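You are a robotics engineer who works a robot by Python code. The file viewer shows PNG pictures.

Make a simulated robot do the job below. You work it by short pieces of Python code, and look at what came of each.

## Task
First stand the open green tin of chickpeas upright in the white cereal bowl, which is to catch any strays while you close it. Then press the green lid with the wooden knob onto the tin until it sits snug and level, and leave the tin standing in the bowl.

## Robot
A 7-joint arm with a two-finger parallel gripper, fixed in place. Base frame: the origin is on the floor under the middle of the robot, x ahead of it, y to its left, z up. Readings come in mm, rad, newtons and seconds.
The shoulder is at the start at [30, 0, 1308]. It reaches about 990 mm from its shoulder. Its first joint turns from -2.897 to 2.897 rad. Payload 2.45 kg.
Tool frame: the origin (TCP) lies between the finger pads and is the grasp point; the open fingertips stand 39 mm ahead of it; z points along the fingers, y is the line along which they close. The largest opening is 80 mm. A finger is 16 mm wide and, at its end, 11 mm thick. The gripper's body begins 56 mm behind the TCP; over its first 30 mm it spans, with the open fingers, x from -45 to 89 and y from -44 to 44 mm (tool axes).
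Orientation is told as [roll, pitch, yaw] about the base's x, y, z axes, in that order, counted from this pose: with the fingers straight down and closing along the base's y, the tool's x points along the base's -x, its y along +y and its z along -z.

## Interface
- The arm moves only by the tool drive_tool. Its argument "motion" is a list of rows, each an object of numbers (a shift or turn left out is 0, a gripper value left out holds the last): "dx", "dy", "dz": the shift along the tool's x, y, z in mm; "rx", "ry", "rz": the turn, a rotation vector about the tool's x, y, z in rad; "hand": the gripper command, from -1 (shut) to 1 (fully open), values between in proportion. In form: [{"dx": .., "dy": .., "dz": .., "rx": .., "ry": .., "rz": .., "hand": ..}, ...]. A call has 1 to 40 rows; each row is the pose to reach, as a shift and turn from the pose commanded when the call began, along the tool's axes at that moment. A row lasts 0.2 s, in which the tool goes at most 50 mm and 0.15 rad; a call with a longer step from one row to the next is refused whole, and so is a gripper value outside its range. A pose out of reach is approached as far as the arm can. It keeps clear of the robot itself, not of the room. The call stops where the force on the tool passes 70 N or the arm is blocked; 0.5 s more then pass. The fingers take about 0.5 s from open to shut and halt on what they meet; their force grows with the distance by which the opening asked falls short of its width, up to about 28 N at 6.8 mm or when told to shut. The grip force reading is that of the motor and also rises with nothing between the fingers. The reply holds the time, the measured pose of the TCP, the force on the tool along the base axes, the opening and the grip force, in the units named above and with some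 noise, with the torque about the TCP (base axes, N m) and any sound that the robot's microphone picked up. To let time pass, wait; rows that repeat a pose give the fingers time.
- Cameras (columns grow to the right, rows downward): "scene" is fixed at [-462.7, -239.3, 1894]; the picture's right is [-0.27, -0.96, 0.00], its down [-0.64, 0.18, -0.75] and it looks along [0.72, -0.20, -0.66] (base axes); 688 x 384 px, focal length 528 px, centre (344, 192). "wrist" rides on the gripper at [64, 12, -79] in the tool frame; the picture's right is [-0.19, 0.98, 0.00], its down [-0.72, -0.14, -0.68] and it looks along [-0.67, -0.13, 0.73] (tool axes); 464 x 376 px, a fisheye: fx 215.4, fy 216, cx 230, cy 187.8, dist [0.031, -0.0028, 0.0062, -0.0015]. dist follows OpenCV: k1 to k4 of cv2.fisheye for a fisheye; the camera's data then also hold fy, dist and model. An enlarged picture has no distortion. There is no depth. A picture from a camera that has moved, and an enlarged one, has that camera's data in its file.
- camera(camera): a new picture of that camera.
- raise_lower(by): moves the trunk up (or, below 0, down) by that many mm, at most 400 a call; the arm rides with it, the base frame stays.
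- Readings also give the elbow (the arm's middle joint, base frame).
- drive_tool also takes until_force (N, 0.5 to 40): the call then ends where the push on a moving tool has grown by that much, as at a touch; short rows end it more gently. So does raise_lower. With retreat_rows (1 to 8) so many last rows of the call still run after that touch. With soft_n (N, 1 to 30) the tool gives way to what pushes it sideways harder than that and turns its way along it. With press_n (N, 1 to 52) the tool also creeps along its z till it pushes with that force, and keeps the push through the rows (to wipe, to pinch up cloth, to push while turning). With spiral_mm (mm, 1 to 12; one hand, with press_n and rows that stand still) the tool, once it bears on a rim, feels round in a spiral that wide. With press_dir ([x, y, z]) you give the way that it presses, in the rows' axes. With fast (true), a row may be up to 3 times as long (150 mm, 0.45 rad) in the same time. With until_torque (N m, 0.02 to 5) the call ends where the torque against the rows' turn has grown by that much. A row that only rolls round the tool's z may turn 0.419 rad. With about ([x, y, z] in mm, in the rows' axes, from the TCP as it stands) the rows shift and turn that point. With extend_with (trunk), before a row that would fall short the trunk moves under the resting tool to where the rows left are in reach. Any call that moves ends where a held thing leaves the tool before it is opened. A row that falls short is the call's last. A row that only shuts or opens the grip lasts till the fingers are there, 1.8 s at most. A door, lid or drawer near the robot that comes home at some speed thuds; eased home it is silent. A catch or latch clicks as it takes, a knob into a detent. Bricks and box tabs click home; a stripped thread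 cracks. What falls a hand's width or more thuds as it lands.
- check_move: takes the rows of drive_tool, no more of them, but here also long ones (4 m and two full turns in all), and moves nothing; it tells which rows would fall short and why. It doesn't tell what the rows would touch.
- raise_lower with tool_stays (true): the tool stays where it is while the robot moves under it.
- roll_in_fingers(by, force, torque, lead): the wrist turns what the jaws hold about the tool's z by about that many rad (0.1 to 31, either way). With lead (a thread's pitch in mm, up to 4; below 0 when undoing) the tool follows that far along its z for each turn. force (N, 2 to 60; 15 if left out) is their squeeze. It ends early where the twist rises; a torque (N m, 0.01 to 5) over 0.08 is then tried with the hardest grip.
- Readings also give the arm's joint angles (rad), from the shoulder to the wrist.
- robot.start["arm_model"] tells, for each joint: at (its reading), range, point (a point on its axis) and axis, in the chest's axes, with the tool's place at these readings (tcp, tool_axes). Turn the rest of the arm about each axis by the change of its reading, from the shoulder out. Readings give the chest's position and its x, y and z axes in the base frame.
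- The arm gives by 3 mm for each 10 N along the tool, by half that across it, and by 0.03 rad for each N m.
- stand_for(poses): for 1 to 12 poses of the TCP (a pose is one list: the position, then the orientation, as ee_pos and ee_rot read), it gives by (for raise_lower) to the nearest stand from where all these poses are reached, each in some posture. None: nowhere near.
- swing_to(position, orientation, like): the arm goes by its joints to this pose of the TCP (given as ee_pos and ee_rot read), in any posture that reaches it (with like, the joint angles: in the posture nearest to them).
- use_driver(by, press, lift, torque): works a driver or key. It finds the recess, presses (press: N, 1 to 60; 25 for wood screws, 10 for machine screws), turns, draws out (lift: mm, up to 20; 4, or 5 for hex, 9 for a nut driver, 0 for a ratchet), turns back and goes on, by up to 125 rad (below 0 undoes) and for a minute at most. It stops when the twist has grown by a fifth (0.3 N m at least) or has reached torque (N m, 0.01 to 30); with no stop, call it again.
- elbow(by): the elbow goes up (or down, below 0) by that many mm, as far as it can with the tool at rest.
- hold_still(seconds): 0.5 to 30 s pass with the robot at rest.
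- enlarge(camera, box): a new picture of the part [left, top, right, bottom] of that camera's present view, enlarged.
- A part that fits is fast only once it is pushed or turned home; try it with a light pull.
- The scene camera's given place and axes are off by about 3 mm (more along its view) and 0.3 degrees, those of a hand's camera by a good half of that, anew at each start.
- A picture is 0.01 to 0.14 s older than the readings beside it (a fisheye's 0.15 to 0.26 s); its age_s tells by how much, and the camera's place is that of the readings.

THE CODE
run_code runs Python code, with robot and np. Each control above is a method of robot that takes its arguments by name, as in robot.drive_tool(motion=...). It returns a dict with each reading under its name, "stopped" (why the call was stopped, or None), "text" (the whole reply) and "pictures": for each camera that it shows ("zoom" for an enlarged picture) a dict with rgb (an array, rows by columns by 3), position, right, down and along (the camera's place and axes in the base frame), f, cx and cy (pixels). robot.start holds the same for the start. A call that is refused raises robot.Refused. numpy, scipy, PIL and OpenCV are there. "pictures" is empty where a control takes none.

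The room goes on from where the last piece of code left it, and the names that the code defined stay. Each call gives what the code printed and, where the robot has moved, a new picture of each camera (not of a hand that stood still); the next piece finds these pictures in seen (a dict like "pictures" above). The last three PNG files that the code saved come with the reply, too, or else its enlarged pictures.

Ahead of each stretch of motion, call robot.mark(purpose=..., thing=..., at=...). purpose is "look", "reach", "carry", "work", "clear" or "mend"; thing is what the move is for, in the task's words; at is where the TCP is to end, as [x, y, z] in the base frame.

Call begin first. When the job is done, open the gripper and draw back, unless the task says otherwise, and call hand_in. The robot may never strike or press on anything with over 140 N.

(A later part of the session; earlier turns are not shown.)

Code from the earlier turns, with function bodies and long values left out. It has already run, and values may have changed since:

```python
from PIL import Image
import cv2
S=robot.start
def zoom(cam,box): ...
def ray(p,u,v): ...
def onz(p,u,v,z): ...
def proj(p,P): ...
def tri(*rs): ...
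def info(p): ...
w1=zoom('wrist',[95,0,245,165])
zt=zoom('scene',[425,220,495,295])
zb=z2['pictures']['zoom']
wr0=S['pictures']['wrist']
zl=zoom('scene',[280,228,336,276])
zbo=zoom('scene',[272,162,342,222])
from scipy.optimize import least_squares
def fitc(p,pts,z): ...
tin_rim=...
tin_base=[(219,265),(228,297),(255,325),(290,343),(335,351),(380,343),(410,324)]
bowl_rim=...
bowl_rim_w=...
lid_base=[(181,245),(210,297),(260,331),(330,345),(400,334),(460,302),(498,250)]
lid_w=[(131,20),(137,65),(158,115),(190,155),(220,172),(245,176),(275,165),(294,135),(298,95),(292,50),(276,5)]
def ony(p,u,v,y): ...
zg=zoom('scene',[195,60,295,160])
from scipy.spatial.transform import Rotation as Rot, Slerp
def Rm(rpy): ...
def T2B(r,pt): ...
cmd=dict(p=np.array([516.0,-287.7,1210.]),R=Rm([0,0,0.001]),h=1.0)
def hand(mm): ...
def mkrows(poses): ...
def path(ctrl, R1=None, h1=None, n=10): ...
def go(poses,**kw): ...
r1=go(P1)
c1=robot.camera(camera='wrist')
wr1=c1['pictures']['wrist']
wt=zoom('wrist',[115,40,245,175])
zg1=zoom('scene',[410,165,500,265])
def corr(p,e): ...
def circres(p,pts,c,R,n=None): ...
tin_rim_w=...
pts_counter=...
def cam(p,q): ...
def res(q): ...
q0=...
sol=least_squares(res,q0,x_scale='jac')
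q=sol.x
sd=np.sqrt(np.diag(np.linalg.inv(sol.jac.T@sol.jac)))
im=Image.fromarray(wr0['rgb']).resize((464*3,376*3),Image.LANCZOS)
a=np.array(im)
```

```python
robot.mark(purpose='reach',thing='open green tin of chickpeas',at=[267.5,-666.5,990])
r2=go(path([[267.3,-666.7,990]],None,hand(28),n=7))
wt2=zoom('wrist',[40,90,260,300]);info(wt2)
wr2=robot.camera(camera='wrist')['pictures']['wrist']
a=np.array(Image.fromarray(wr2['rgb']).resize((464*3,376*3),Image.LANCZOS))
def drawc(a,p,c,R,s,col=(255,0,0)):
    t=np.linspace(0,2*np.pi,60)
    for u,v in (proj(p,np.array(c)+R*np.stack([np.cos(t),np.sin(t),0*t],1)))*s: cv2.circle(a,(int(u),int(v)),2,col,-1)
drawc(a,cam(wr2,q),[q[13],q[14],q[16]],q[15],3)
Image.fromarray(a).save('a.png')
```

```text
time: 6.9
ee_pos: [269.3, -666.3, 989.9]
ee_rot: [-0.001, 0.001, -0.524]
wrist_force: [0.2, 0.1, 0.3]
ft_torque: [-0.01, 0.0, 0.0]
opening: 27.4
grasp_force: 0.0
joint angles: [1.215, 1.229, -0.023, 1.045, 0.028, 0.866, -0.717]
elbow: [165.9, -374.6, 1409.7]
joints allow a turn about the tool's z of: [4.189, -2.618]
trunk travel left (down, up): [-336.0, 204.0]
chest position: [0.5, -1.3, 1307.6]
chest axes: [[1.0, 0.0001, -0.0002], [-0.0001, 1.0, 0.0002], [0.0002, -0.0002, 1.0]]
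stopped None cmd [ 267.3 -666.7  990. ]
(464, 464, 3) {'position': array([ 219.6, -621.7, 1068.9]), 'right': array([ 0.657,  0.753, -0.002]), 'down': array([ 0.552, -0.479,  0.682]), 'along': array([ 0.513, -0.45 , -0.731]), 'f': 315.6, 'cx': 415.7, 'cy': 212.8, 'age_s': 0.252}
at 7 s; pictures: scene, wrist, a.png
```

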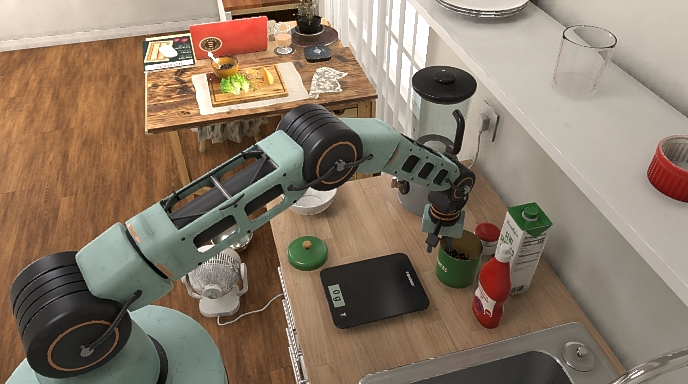

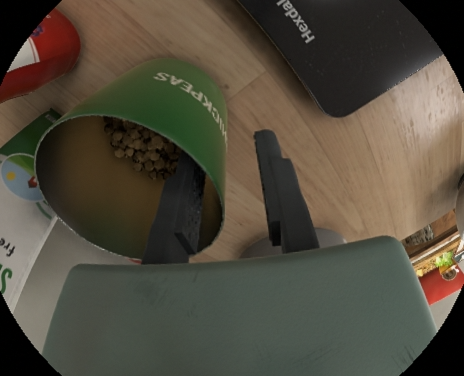

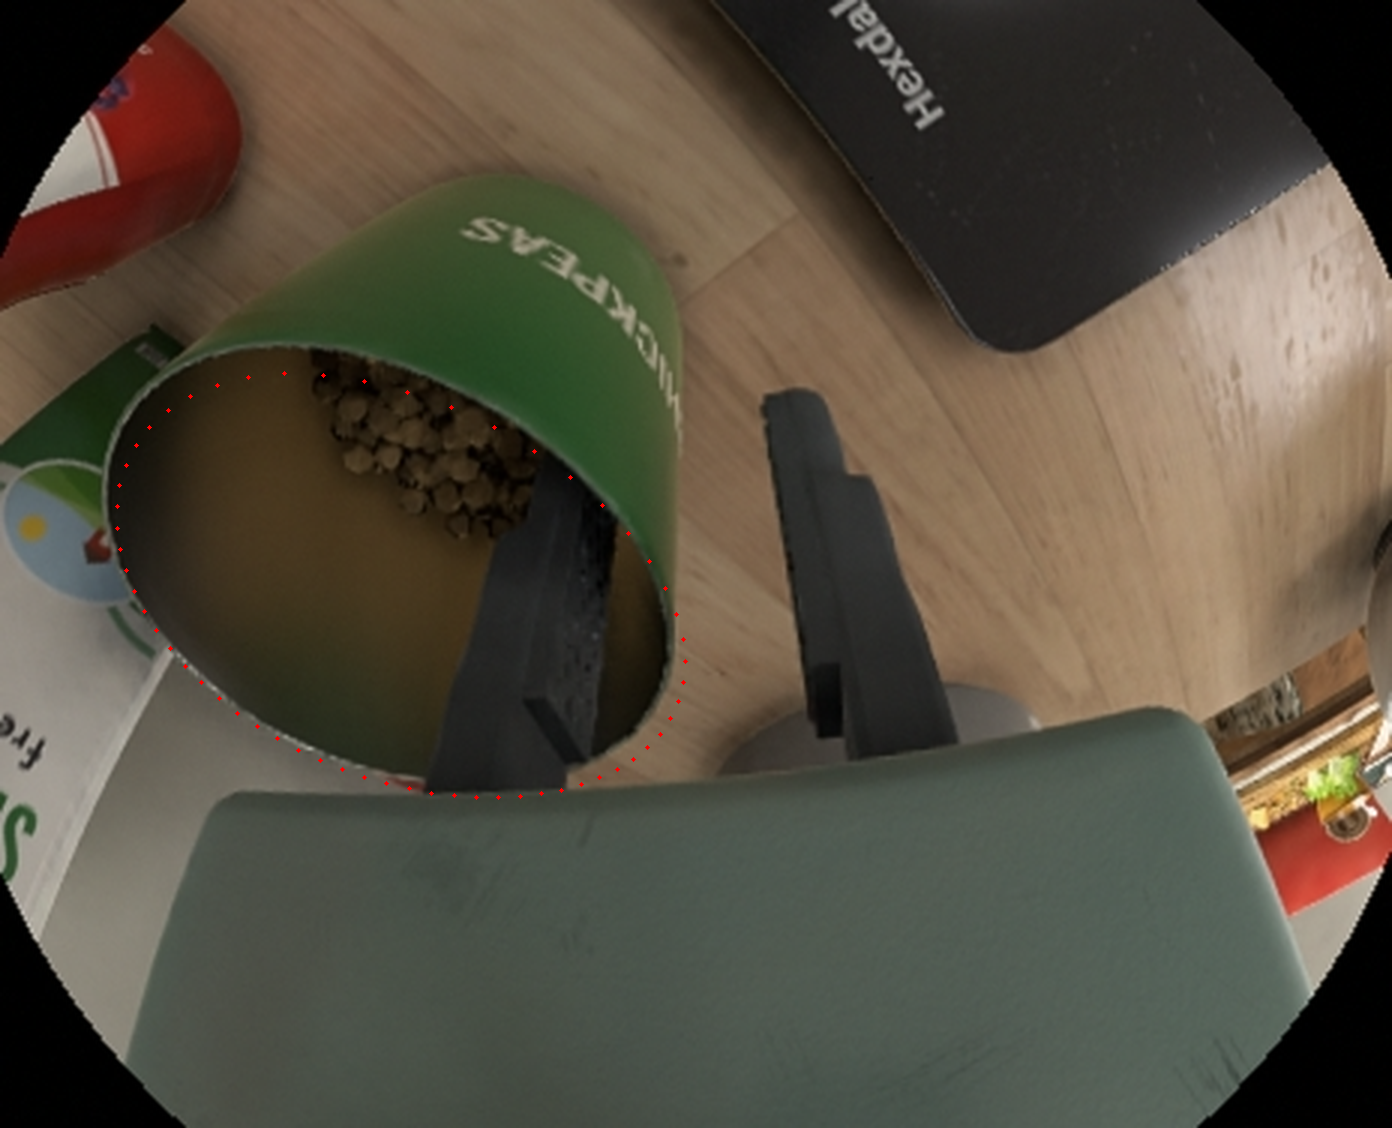

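```python
rim2=np.array([(105,480),(113,433),(150,385),(210,354),(280,344),(350,350),(430,377),(510,424),(580,479),(635,540),(666,600),(671,650),(660,700),(630,740),(400,778),(330,756),(260,720),(190,667),(140,603),(113,540)])/3-1/3
def res2(q):
    r=[res(q[:36])]
    tin=q[13:17];c=corr(cam(wr2,q),q[36:42])
    r.append(q[36:39]/0.6);r.append(q[39:42]/0.002)
    r.append(circres(c,rim2,[tin[0],tin[1],tin[3]],tin[2]-0.3)/0.005)
    r.append((proj(c,[*q[34:36],q[12]])[0]-np.array([800,215])/3)/215/0.005)
    return np.concatenate(r)
sol=least_squares(res2,np.r_[q[:36],np.zeros(6)],x_scale='jac');q2=sol.x
sd=np.sqrt(np.diag(np.linalg.inv(sol.jac.T@sol.jac)))
print(q2[:12],q2[36:]);print(q2[12:28]);print(sd[12:28]);print(sol.fun.round(1))
print('tin in tool',Rm(r2['ee_rot']).T@(np.array([q2[13],q2[14],q2[16]])-r2['ee_pos']))
for z in (1005,1010,1015):print(z,fitc(wr2,rim2,z))
for p,r in ((wr0,S),(wr1,r1),(wr2,r2)): print(Rm(r['ee_rot']).T@(p['position']-r['ee_pos']))
```

```text
[-1.423  1.704  5.552 -0.006 -0.005 -0.006  1.306  1.109  1.855  0.006 -0.004 -0.003] [ 1.078  2.147  1.468 -0.002  0.001 -0.002]
[ 910.876  244.163 -706.862   47.699 1009.68   557.292 -421.96    74.58   979.33   390.108 -381.167   49.632  950.475   23.292  -34.185    7.083]
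[2.004 0.87  0.852 0.277 1.829 1.509 0.937 0.396 2.006 1.204 0.867 0.573 2.076 2.178 1.641 0.597]
[-0.5  0.6  1.1 -1.1 -1.  -1.1  0.8  0.7  0.7  2.  -1.2 -1.  -0.4 -0.5 -0.2 -0.4 -0.1 -0.2 -0.3 -0.5  0.1  0.  -0.2 -0.3 -0.5 -0.8 -0.6  0.4  0.2
  0.  -0.1 -0.2  0.1 -0.7 -0.1 -0.2 -0.1 -0.  -0.4 -0.6 -0.6 -0.2 -0.4  0.3  0.5  0.8  0.8  0.5  0.2  0.5  0.5  0.2 -0.4 -0.8  0.  -0.1 -0.3 -0.
 -0.3  0.1  0.4  0.4  0.5 -0.2  0.1 -0.2 -0.6 -0.3  0.2 -0.4 -0.3  0.4  0.1 -0.6  0.3  0.8  0.4 -0.   0.1 -0.  -0.5 -0.1 -0.2  0.1 -0.1  0.2  0.2
  0.   0.1 -0.1  0.4  0.2 -0.  -0.7 -0.6  0.2  0.2  0.  -0.1  0.1  0.1 -0.2  0.1 -0.2  0.5 -0.3  0.3 -0.  -0.2  0.4  0.3  0.2  0.6 -0.1  0.1 -0.3
  0.4 -0.1  0.8 -0.1  0.5 -0.5  0.2 -0.1  0.5  0.   0.2 -0.1 -0.1  0.1 -0.3  0.2  0.3 -0.3 -0.3 -0.6  0.6  0.1  0.3  0.6  1.8  3.6  2.4 -1.1  0.7
 -1.   0.2  1.4  1.2  0.7  0.5  0.8  0.1 -1.2 -1.  -0.   0.6 -0.2 -0.   0.1 -0.1 -0.3 -0.5 -0.2 -0.5 -0.5 -0.3 -0.1]
tin in tool [  1.489 -47.717 -19.731]
1005 (array([ 240.9, -712.2,   51.2]), np.float64(0.78))
1010 (array([ 239.2, -705.1,   47.2]), np.float64(0.72))
1015 (array([ 237.5, -698. ,   43.2]), np.float64(0.65))
[ 62.284  12.207 -79.775]
[ 62.167  11.392 -79.272]
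[ 65.426  13.67  -78.948]
at 7 s; pictures: none, as the robot has not moved
```

```python
for i in range(6):
    c=robot.camera(camera='wrist');p=c['pictures']['wrist'];print(p['position'],p['along'],p['right'])
print(c.keys())
print(seen['wrist']['position'],r2['pictures'].keys(), [ (k,v['position']) for k,v in r2['pictures'].items()])
print(T2B(r2,[64,12,-79]),cmd['p']+cmd['R']@[64,12,-79])
AM=S['arm_model']
def fk(r):
    p=np.array(AM['tcp'],float);A=np.array(AM['tool_axes'],float).T
    for j in range(6,-1,-1):
        Rj=Rot.from_rotvec(np.array(AM['axis'][j])*(r['joint angles'][j]-AM['at'][j])).as_matrix();o=np.array(AM['point'][j])
        p=o+Rj@(p-o);A=Rj@A
    C=np.array(r['chest axes']).T
    return np.array(r['chest position'])+C@p
for r,p in ((S,wr0),(r1,wr1),(r2,wr2)): print(r['ee_pos'],fk(r),p['position']-Rm(r['ee_rot'])@[64,12,-79])
```

```text
[ 219.6 -621.7 1068.9] [ 0.513 -0.45  -0.731] [ 0.657  0.753 -0.002]
[ 219.6 -621.7 1068.9] [ 0.513 -0.45  -0.731] [ 0.657  0.753 -0.002]
[ 219.6 -621.7 1068.9] [ 0.513 -0.45  -0.731] [ 0.657  0.753 -0.002]
[ 219.6 -621.7 1068.9] [ 0.513 -0.45  -0.731] [ 0.657  0.753 -0.002]
[ 219.6 -621.7 1068.9] [ 0.513 -0.45  -0.731] [ 0.657  0.753 -0.002]
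[ 219.6 -621.7 1068.9] [ 0.513 -0.45  -0.731] [ 0.657  0.753 -0.002]
dict_keys(['stopped', 'text', 'taken', 'pictures'])
[ 219.6 -621.7 1068.9] dict_keys([]) []
[[ 219.999 -623.859 1068.952]] [ 217.722 -624.486 1069.   ]
[515.8, -287.7, 1209.7] [ 516.714 -288.013 1209.925] [ 517.515 -287.487 1210.476]
[267.4, -663.5, 1100.4] [ 267.798 -665.188 1101.126] [ 268.685 -664.941 1100.675]
[269.3, -666.3, 989.9] [ 268.991 -666.61   991.015] [ 268.901 -664.141  989.848]
at 7 s; pictures: none, as the robot has not moved
```

```python
r3=go([(cmd['p'],cmd['R'],-1.0)])
```

```text
time: 7.9
ee_pos: [269.8, -666.4, 990.1]
ee_rot: [-0.001, 0.001, -0.524]
wrist_force: [-1.1, 0.8, -1.0]
mean force: [0.0, 0.08, -0.24]
ft_torque: [0.02, -0.02, -0.03]
opening: 3.5
grasp_force: 25.9
joint angles: [1.215, 1.23, -0.023, 1.044, 0.028, 0.867, -0.717]
elbow: [165.9, -374.6, 1409.7]
joints allow a turn about the tool's z of: [4.189, -2.618]
trunk travel left (down, up): [-336.0, 204.0]
chest position: [0.8, -1.3, 1307.6]
chest axes: [[1.0, 0.0001, -0.0003], [-0.0001, 1.0, 0.0002], [0.0003, -0.0002, 1.0]]
stopped None cmd [ 267.3 -666.7  990. ]
at 8 s; pictures: scene, wrist
```

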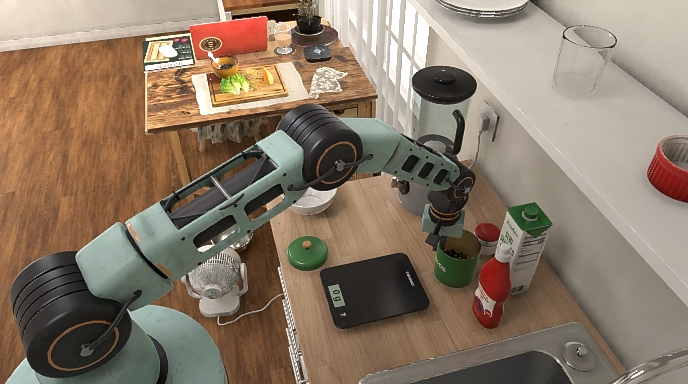

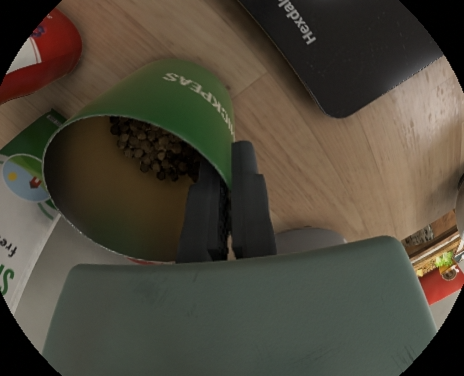

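```python
wr3=robot.camera(camera='wrist')['pictures']['wrist']
wt3=zoom('wrist',[35,50,245,270])
robot.mark(purpose='carry',thing='open green tin of chickpeas',at=[582,-384,1010])
P=path([[267.3,-666.7,1090],[290,-560,1110],[500,-420,1105],[581,-384,1082]],None,-1.0,n=22)
print(np.array([p[0] for p in P]).round())
print(robot.check_move(motion=mkrows(P))['text'])
r4=go(P+[P[-1]]*2)
```

```text
[[ 267. -667.  993.]
 [ 267. -666. 1001.]
 [ 268. -664. 1014.]
 [ 270. -658. 1031.]
 [ 275. -647. 1048.]
 [ 285. -631. 1064.]
 [ 299. -610. 1076.]
 [ 316. -588. 1085.]
 [ 336. -565. 1091.]
 [ 359. -542. 1095.]
 [ 383. -520. 1098.]
 [ 408. -498. 1099.]
 [ 433. -478. 1099.]
 [ 458. -459. 1098.]
 [ 482. -442. 1097.]
 [ 505. -427. 1095.]
 [ 526. -414. 1092.]
 [ 544. -403. 1090.]
 [ 559. -395. 1087.]
 [ 571. -389. 1085.]
 [ 578. -385. 1083.]
 [ 581. -384. 1082.]]
every row is in reach
time: 12.8
ee_pos: [581.9, -384.1, 1082.2]
ee_rot: [0.005, 0.0, -0.523]
wrist_force: [-0.1, -0.5, -2.7]
mean force: [0.32, -0.28, -3.25]
ft_torque: [0.11, -0.09, 0.0]
opening: 3.5
grasp_force: 25.8
joint angles: [0.581, 0.988, -0.049, 1.286, 0.058, 0.869, -0.122]
elbow: [328.9, -198.8, 1498.4]
joints allow a turn about the tool's z of: [3.665, -3.491]
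trunk travel left (down, up): [-336.0, 204.0]
chest position: [0.9, -1.3, 1307.6]
chest axes: [[1.0, 0.0, -0.0005], [0.0, 1.0, 0.0002], [0.0005, -0.0002, 1.0]]
stopped None cmd [ 581. -384. 1082.]
at 13 s; pictures: scene, wrist, 033_zoom.png
```

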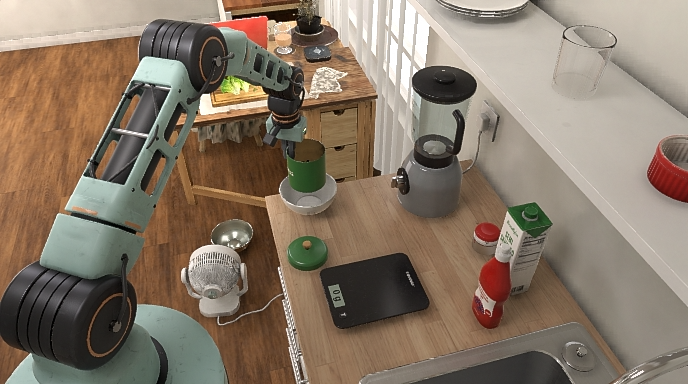

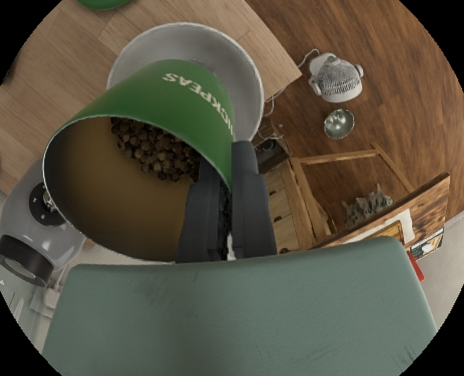

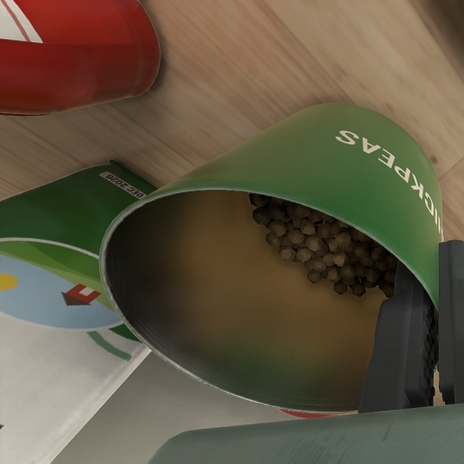

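```python
wr4=robot.camera(camera='wrist')['pictures']['wrist']
wt4=zoom('wrist',[100,10,275,165]);info(wt4)
zs4=zoom('scene',[270,130,345,220]);info(zs4)
def up(p,s): 
    h,w=p['rgb'].shape[:2];return np.array(Image.fromarray(p['rgb']).resize((w*s,h*s),Image.LANCZOS))
Image.fromarray(up(wr4,3)).save('a.png')
Image.fromarray(up(wt4,2)).save('b.png')
Image.fromarray(up(zs4,3)[:,500:1600]).save('c.png')
```

```text
(464, 464, 3) {'position': array([ 533.6, -341.9, 1161.7]), 'right': array([0.658, 0.753, 0.003]), 'down': array([ 0.55 , -0.484,  0.68 ]), 'along': array([ 0.513, -0.446, -0.733]), 'f': 396.9, 'cx': 356.7, 'cy': 496.4, 'age_s': 0.239}
(384, 688, 3) {'position': array([-462.7, -239.3, 1894. ]), 'right': array([-0.272, -0.962,  0.   ]), 'down': array([-0.639,  0.181, -0.748]), 'along': array([ 0.719, -0.203, -0.664]), 'f': 2250.7, 'cx': 499.7, 'cy': 264.5, 'age_s': 0.091}
at 13 s; pictures: a.png, b.png, c.png
```

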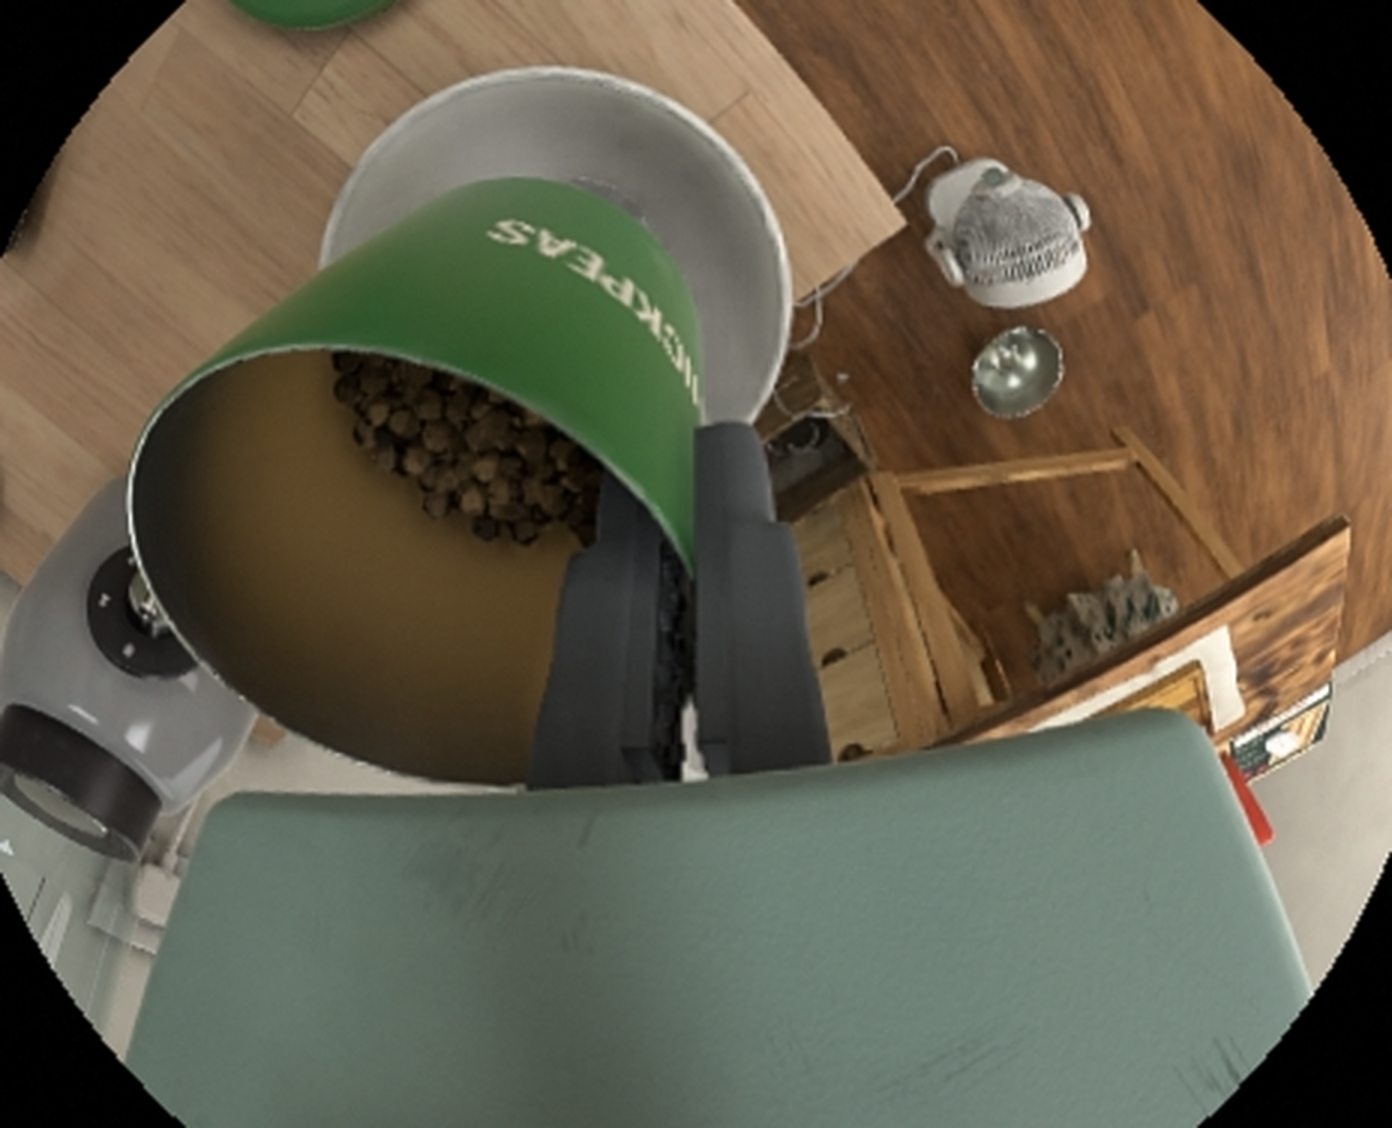

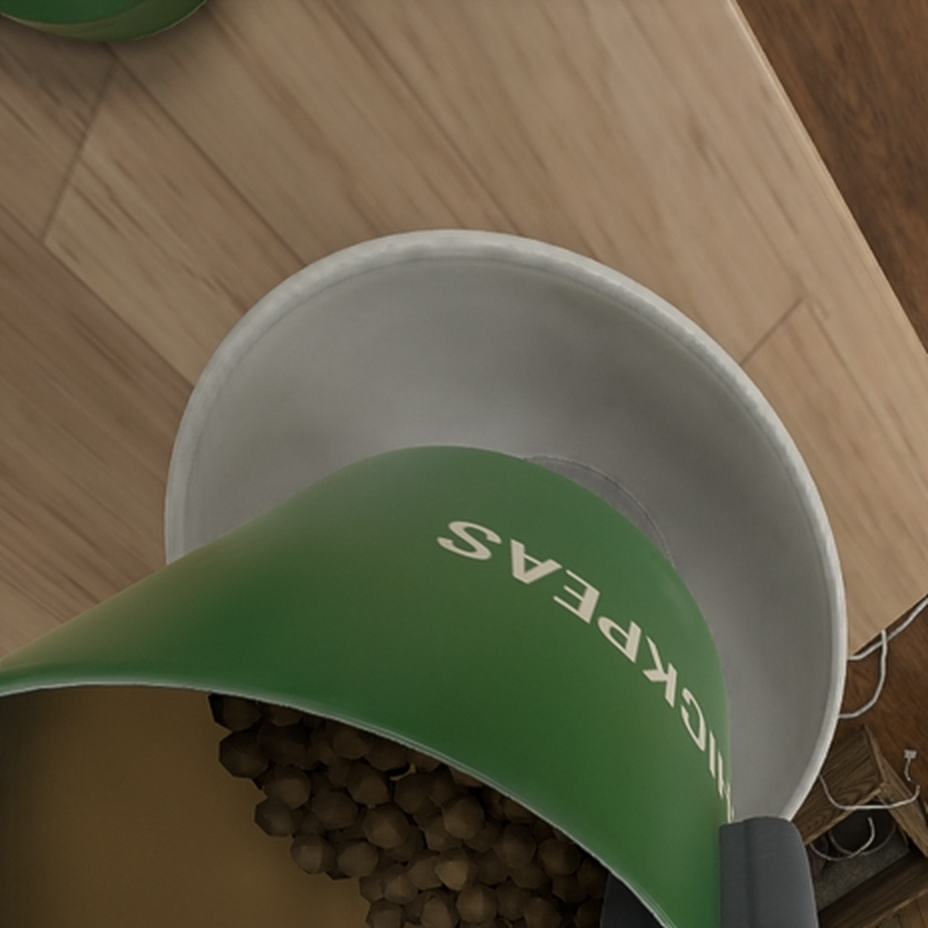

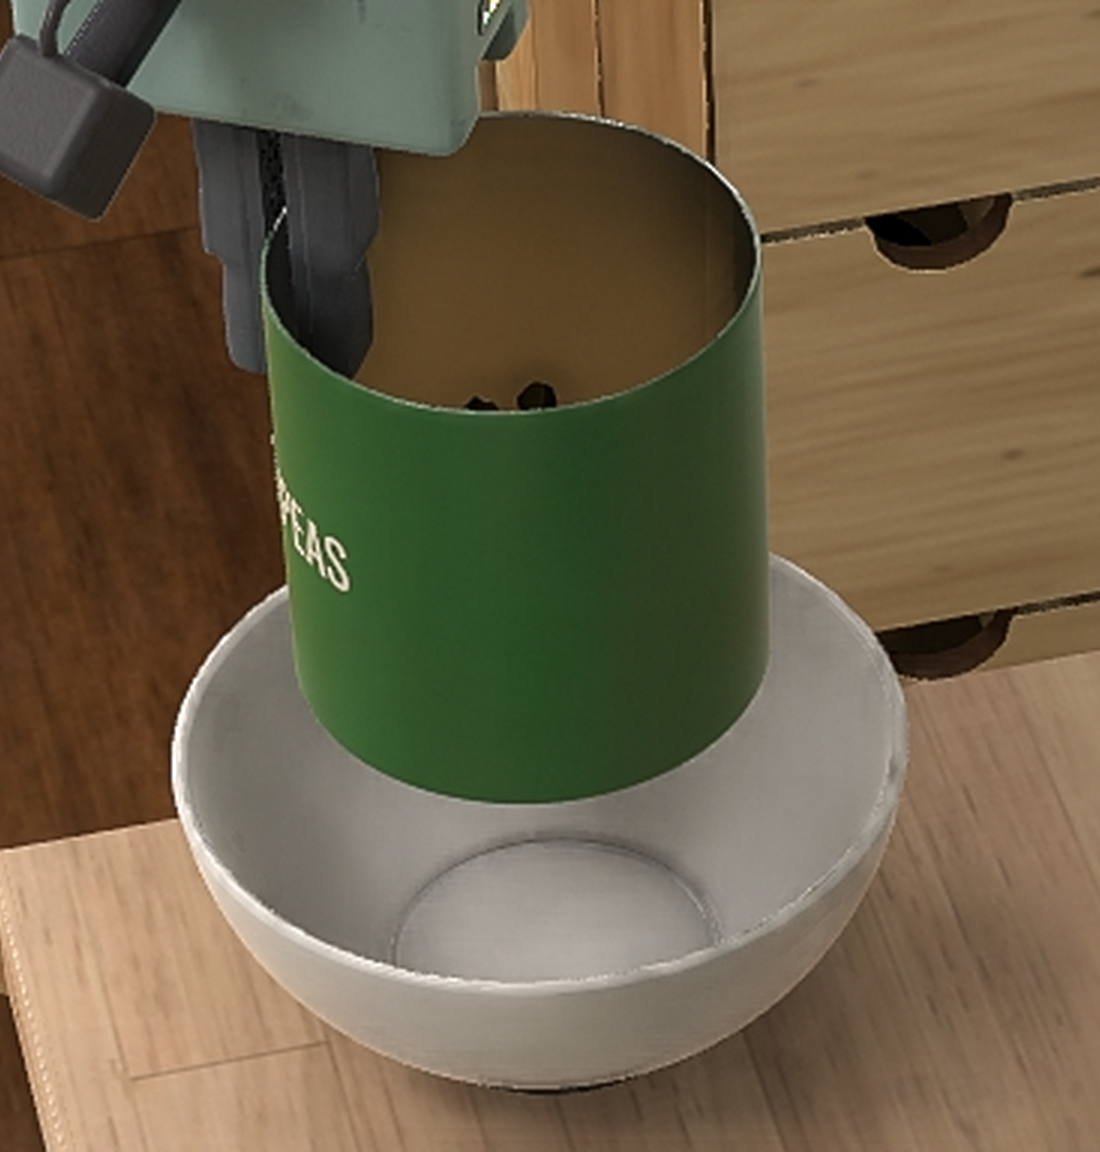

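```python
def A3(pts,off=(0,0)): return (np.array(pts,float)+off+0.5)/3-0.5
def A2(pts): return (np.array(pts,float)+0.5)/2-0.5
bowl4=A2([(165,530),(175,450),(205,366),(260,300),(340,250),(440,229),(540,243),(640,285),(730,355),(795,450),(835,550),(848,650),(835,745),(806,805)])
base4=A2([(370,457),(440,445),(510,456),(580,484),(640,529),(685,585),(715,645)])
rim4=A3([(128,500),(137,448),(170,398),(230,362),(320,346),(400,354),(480,383),(560,431),(630,492),(678,552),(470,785),(380,770),(300,735),(220,680),(160,610),(135,555)])
rim4s=A3([(261,270),(272,225),(276,325),(320,368),(400,402),(490,415),(590,406),(680,370),(740,315),(762,250),(745,198),(700,155),(620,121),(530,111)],(500,0))
base4s=A3([(305,700),(345,750),(420,789),(520,804),(620,791),(700,753),(752,695)],(500,0))
def res3(q):
    # q: 0-5 scene,6-11 wrist, 12 zc,13-16 tin,17-20 bowl,21-23 lid,24 knob,25-27 fingers,28-35 pts,36-59 views,60-64 held tin
    V={round(p['position'][0],1):i for i,p in enumerate((wr0,wr1,wr2,wr4))}
    def C(p):
        c=cam(p,q)
        if p['position'][2]<1800:
            i=V[round(p['position'][0],1)];c=corr(c,q[36+6*i:42+6*i])
        return c
    zc=q[12];tin=q[13:17];bw=q[17:21];ld=q[21:24];kn=q[24];ztip=q[25];zrear=q[26];hw=q[27]
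    r=[q[0:3]/[3,3,5],q[3:6]/0.005,q[6:9]/[1.7,1.7,2.5],q[9:12]/0.003]
    for i in range(4): r+= [q[36+6*i:39+6*i]/1.1,q[39+6*i:42+6*i]/0.0025]
    T=[tin[0],tin[1],tin[3]];B=[bw[0],bw[1],bw[3]]
    r.append(circres(C(zt),tin_rim,T,tin[2])/0.0007)
    r.append(circres(C(zt),tin_base,[tin[0],tin[1],zc+0.5],tin[2])/0.0007)
    r.append(circres(C(wt),tin_rim_w,T,tin[2])/0.003)
    r.append(circres(C(wr2),rim2,T,tin[2]-0.3)/0.005)
    r.append(circres(C(zbo),bowl_rim,B,bw[2])/0.0007)
    r.append(circres(C(w1),bowl_rim_w,B,bw[2])/0.004)
    r.append(circres(C(wt4),bowl4,B,bw[2])/0.003)
    r.append(circres(C(zl),lid_base,[ld[0],ld[1],zc],ld[2])/0.0007)
    r.append(circres(C(w1),lid_w[5:],[ld[0],ld[1],zc],ld[2])/0.008)
    for p,u,v,s in [(zl,336,130,0.0007),(w1,203,65,0.004)]:
        r.append((proj(C(p),[ld[0],ld[1],kn])[0]-[u,v])/p['f']/s)
    ex=[[(wr4,905/3,223/3)],[(wt4,21,120)],[(wt4,402,149)],[(wr2,800/3,215/3)]]
    for i,obs in enumerate(pts_counter):
        X=[*q[28+2*i:30+2*i],zc]
        for p,u,v in obs+ex[i]: r.append((proj(C(p),X)[0]-[u,v])/p['f']/(0.001 if p['position'][2]>1800 else 0.004))
    o=20.45
    for pt,uv in [([hw,-o,ztip],(570,421)),([hw,o,ztip],(797,380)),([hw,-o,zrear],(500,672)),([-hw,-o,zrear],(545,738)),([hw,o,zrear],(866,628)),([-hw,o,zrear],(866,703))]:
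        X=wr1['position']+Rm(r1['ee_rot'])@(np.array(pt)-[64,12,-79])
        r.append((proj(cam(wr1,q),X)[0]-np.array(uv)/3)/215/0.01)
    for rr,p,pt,uv in [(r1,zg1,[hw,o,ztip],(521/2,427/2)),(r1,zg1,[hw,-o,ztip],(671/2,456/2)),(S,zg,[hw,40,38],(294,349)),(S,zg,[hw,-40,38],(432,325))]:
        r.append((proj(cam(p,q),T2B(rr,pt))[0]-uv)/p['f']/0.002)
    b=q[60:63];n=np.array([q[63],q[64],1]);n=n/np.linalg.norm(n);t=b+n*(tin[3]-zc-0.5)
    r.append(circres(C(wt4),base4,b,tin[2],n)/0.003);r.append(circres(C(wr4),rim4,t,tin[2]-0.3,n)/0.005)
    r.append(circres(C(zs4),base4s,b,tin[2],n)/0.0005);r.append(circres(C(zs4),rim4s,t,tin[2],n)/0.0005)
    return np.concatenate(r)
sol=least_squares(res3,np.r_[q2[:36],np.zeros(24),558,-422,1003,0,0],x_scale='jac');q3=sol.x
cov=np.linalg.inv(sol.jac.T@sol.jac);sd=np.sqrt(np.diag(cov))
print(q3[:12]);print(q3[36:60].reshape(4,6));print(q3[12:28]);print(sd[12:28]);print('held',q3[60:],sd[60:]);print(sol.fun.round(1))
print('offset bowl-base',q3[17:19]-q3[60:62])
```

```text
[-1.302  1.63   4.605 -0.005 -0.004 -0.002  1.133  1.202  3.245  0.001 -0.003 -0.002]
[[ 0.025  0.373 -0.163  0.    -0.     0.   ]
 [-0.74  -1.597 -0.342  0.002 -0.001  0.001]
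 [ 0.716  1.172  1.517 -0.    -0.    -0.002]
 [ 0.118  0.11  -1.145 -0.001 -0.002 -0.   ]]
[ 909.654  243.843 -707.53    47.676 1008.332  560.705 -423.392   75.047  976.948  392.425 -381.841   50.184  948.427   24.417  -32.826    7.229]
[1.904 1.068 1.055 0.195 1.768 1.329 0.89  0.284 1.837 1.223 0.91  0.491 2.131 2.192 1.604 0.604]
held [ 559.564 -422.872 1003.347   -0.005   -0.006] [1.299 0.88  1.815 0.004 0.003]
[-0.4  0.5  0.9 -1.1 -0.9 -0.3  0.7  0.7  1.3  0.3 -1.1 -0.6  0.   0.3 -0.1  0.1 -0.   0.  -0.7 -1.5 -0.3  0.7 -0.3  0.2  0.7  1.1  1.4 -0.2 -0.1
 -0.7  0.1  0.1 -1.  -0.4 -0.6 -0.1 -0.4 -0.6 -0.1 -0.4 -0.1 -0.2 -0.5 -0.6  0.2  0.1 -0.2 -0.4 -0.7 -1.1 -0.5  0.7  0.4 -0.  -0.3 -0.5 -0.  -0.7
  0.3  0.3  0.5  0.6  0.1 -0.3 -0.4 -0.2 -0.6  0.1  0.3  0.7  0.7  0.2 -0.   0.6  0.5  0.2 -0.5 -0.9 -0.2  1.   0.7  0.4  0.3  0.6 -0.  -1.2 -1.
  0.   0.7 -0.   0.2  0.4  0.2 -0.1 -0.4 -0.1 -0.6 -0.8 -0.2 -0.2 -0.5 -0.2 -0.6 -0.1  0.4  0.5  0.5 -0.3  0.1 -0.3 -0.9 -0.6  0.  -0.9 -0.2  0.7
  0.4 -0.5  0.6  1.1  0.5 -0.1  0.  -0.  -0.4 -0.  -0.2 -0.  -0.9  0.1 -0.2  0.2  0.6 -0.1  0.3  0.9 -1.  -1.  -0.3  1.1  0.7 -0.1 -0.1  0.4  0.5
  0.2  0.2 -0.4  0.3  0.2 -0.  -0.8 -0.8 -0.1  0.3  0.1 -0.2 -0.2  0.  -0.  -0.2 -0.9  0.4  0.5  0.5 -0.9 -0.  -0.3 -0.2 -0.2  0.  -0.2  0.1  0.1
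  0.7 -0.4 -0.2 -0.5 -0.3  0.2  0.9 -0.2  1.2  0.1 -0.3 -0.3  0.4 -0.4  0.  -0.   0.7  0.1  0.4 -0.  -0.5  0.2 -0.6  0.2 -0.1 -0.2 -0.6 -0.6  0.2
  0.4 -0.2  0.7  0.4  0.3 -0.5  0.   0.  -0.4 -0.1 -0.3 -0.3 -0.3 -0.5  0.1  0.7  0.2 -0.6 -0.8  0.2 -0.7  0.1 -0.3  0.   0.3  0.2  0.   0.  -0.
 -0.2  0.  -0.3 -1.   0.3  0.2  0.9  0.7  0.1  0.1  0.4  0.1 -0.2  0.4  0.7  0.6  0.3 -0.3]
offset bowl-base [ 1.142 -0.52 ]
at 13 s; pictures: none, as the robot has not moved
```

```python
cs=cam(zs4,q3);bc=q3[17:19]
fl=A3([(392,955),(410,900),(470,853),(560,835),(640,850),(695,888),(720,935)],(500,0))
s=least_squares(lambda x:circres(cs,fl,[*bc,x[0]],x[1])*2000,[920,34]);print('floor',s.x,s.fun.round(1))
sil=A3([(200,865),(245,940),(300,1000),(380,1052),(460,1080),(560,1088),(660,1070),(750,1025),(820,960),(870,880)],(500,0))
for z in range(912,975,5):
    print(z,round(min(np.linalg.norm(onz(cs,u,v,z)[:2]-bc) for u,v in sil),1))
```

```text
floor [919.252  34.322] [-0.7 -0.3  0.3  0.2 -0.1 -0.3  1. ]
912 35.5
917 40.6
922 45.7
927 50.9
932 55.7
937 59.6
942 63.1
947 66.0
952 68.1
957 70.2
962 72.1
967 73.1
972 74.5
at 13 s; pictures: none, as the robot has not moved
```

```python
robot.mark(purpose='carry',thing='open green tin of chickpeas',at=[582,-384.4,1009])
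r5=go(path([[581.7,-384.4,1019]],None,-1.0,n=6))
p0=cmd['p'].copy()
r6=go([(p0-[0,0,1.2*i],cmd['R'],-1.0) for i in range(1,19)],until_force=2.5)
```

```text
time: 14.5
ee_pos: [582.9, -383.6, 1019.8]
ee_rot: [0.0, 0.0, -0.523]
wrist_force: [0.1, -1.0, -3.8]
ft_torque: [0.14, -0.07, 0.02]
opening: 3.5
grasp_force: 25.9
joint angles: [0.578, 1.093, -0.049, 1.258, 0.059, 0.791, -0.12]
elbow: [346.7, -208.9, 1458.6]
joints allow a turn about the tool's z of: [3.665, -3.491]
trunk travel left (down, up): [-336.0, 204.0]
chest position: [0.9, -1.3, 1307.6]
chest axes: [[1.0, 0.0, -0.0005], [0.0, 1.0, 0.0002], [0.0005, -0.0002, 1.0]]
stopped None cmd [ 581.7 -384.4 1019. ]
time: 17.2
ee_pos: [583.5, -383.5, 1009.9]
ee_rot: [-0.002, 0.0, -0.523]
wrist_force: [-0.4, -0.5, -1.9]
ft_torque: [0.09, -0.04, -0.02]
opening: 3.5
grasp_force: 26.2
joint angles: [0.578, 1.112, -0.049, 1.25, 0.059, 0.78, -0.119]
elbow: [348.3, -213.3, 1451.9]
joints allow a turn about the tool's z of: [3.665, -3.491]
trunk travel left (down, up): [-336.0, 204.0]
chest position: [0.8, -1.3, 1307.6]
chest axes: [[1.0, 0.0, -0.0004], [0.0, 1.0, 0.0002], [0.0004, -0.0002, 1.0]]
stopped in row 11: the force on the tool changed by as much as was asked; the commanded pose now lies on the row's line, as far along as the tool got
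stopped stopped in row 11: the force on the tool changed by as much as was asked; the commanded pose now lies on the row's line, as far along as the tool got cmd [ 581.7 -384.4  997.4]
at 17 s; pictures: scene, wrist
```

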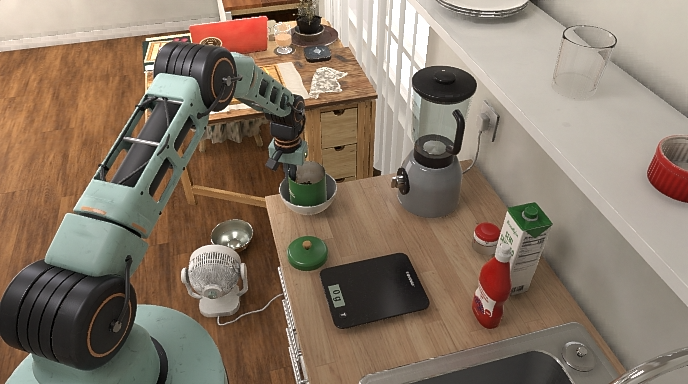

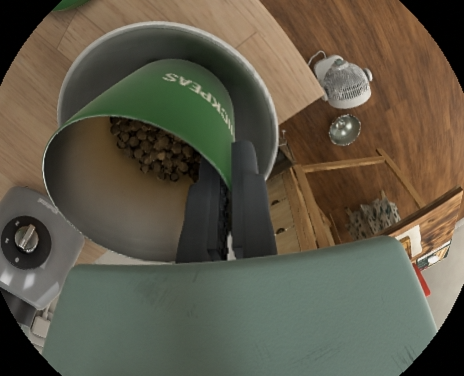

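```python
cmd['p']=np.array([581.7,-384.4,1009.6])
p=cmd['p']-[0,0,1.2]
r7=go([(p,cmd['R'],-1.0)]*4)
zs7=zoom('scene',[270,145,345,220])
```

```text
time: 18.0
ee_pos: [583.9, -383.9, 1009.4]
ee_rot: [-0.004, 0.0, -0.524]
wrist_force: [-1.1, 0.2, 0.0]
mean force: [-1.39, 0.1, -0.67]
ft_torque: [0.04, -0.01, -0.06]
opening: 3.5
grasp_force: 25.6
joint angles: [0.578, 1.115, -0.051, 1.246, 0.059, 0.782, -0.119]
elbow: [348.7, -210.1, 1449.6]
joints allow a turn about the tool's z of: [3.665, -3.491]
trunk travel left (down, up): [-336.0, 204.0]
chest position: [0.6, -1.2, 1307.6]
chest axes: [[1.0, 0.0, -0.0003], [0.0, 1.0, 0.0001], [0.0003, -0.0001, 1.0]]
stopped None cmd [ 581.7 -384.4 1008.4]
at 18 s; pictures: scene, wrist, 044_zoom.png
```

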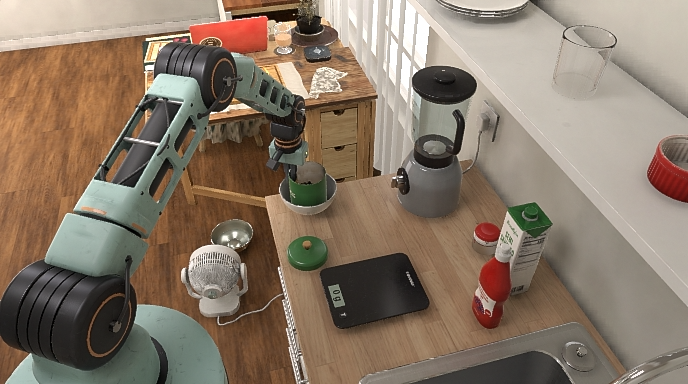

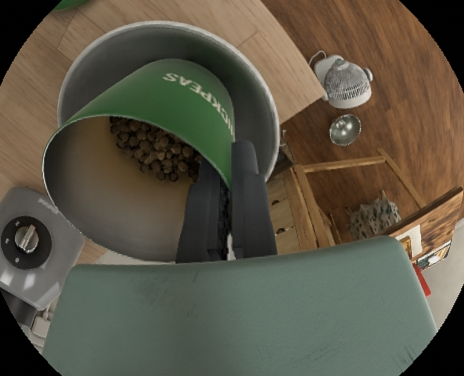

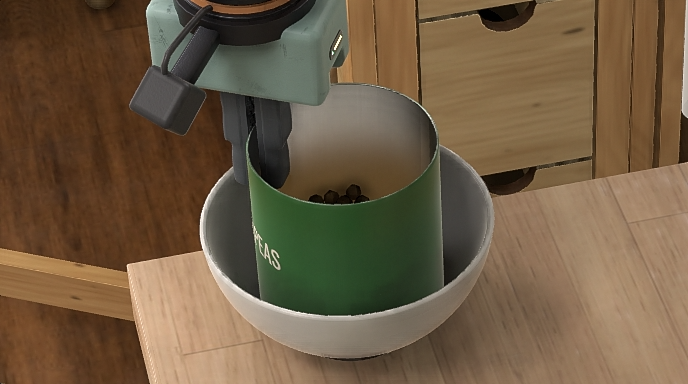

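```python
robot.mark(purpose='clear',thing='open green tin of chickpeas',at=[580.5,-384.4,1075])
p=cmd['p']+[-1.2,0,-0.6]
r8=go([(p,cmd['R'],-1.0),(p,cmd['R'],hand(14)),(p,cmd['R'],hand(26))])
wr8=robot.camera(camera='wrist')['pictures']['wrist']
zs8=zoom('scene',[272,152,342,218])
zl2=zoom('scene',[280,228,336,276])
cl=cam(zl2,q3);a=up(zl2,2)
for z in range(910,956,5):
    u,v=(proj(cl,[q3[21],q3[22],z])[0]+0.5)*2-0.5;cv2.circle(a,(int(u),int(v)),2,(255,0,0),-1);cv2.putText(a,str(z),(int(u)+90,int(v)),0,0.5,(255,255,0))
Image.fromarray(a).save('a.png')
Image.fromarray(up(wr8,3)).save('b.png')
Image.fromarray(up(zs8,3)[:,400:1700]).save('c.png')
```

```text
time: 19.5
ee_pos: [581.9, -382.5, 1007.1]
ee_rot: [-0.004, 0.0, -0.524]
wrist_force: [-0.1, -0.2, -0.7]
mean force: [0.0, 0.31, -0.4]
ft_torque: [0.02, 0.01, 0.02]
opening: 25.9
grasp_force: 0.1
joint angles: [0.578, 1.115, -0.051, 1.251, 0.059, 0.775, -0.119]
elbow: [348.7, -210.1, 1449.6]
joints allow a turn about the tool's z of: [3.665, -3.491]
trunk travel left (down, up): [-336.0, 204.0]
chest position: [0.7, -1.1, 1307.6]
chest axes: [[1.0, 0.0, -0.0003], [0.0, 1.0, 0.0001], [0.0003, -0.0001, 1.0]]
stopped None cmd [ 580.5 -384.4 1007.8]
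at 20 s; pictures: scene, wrist, a.png, b.png, c.png
```

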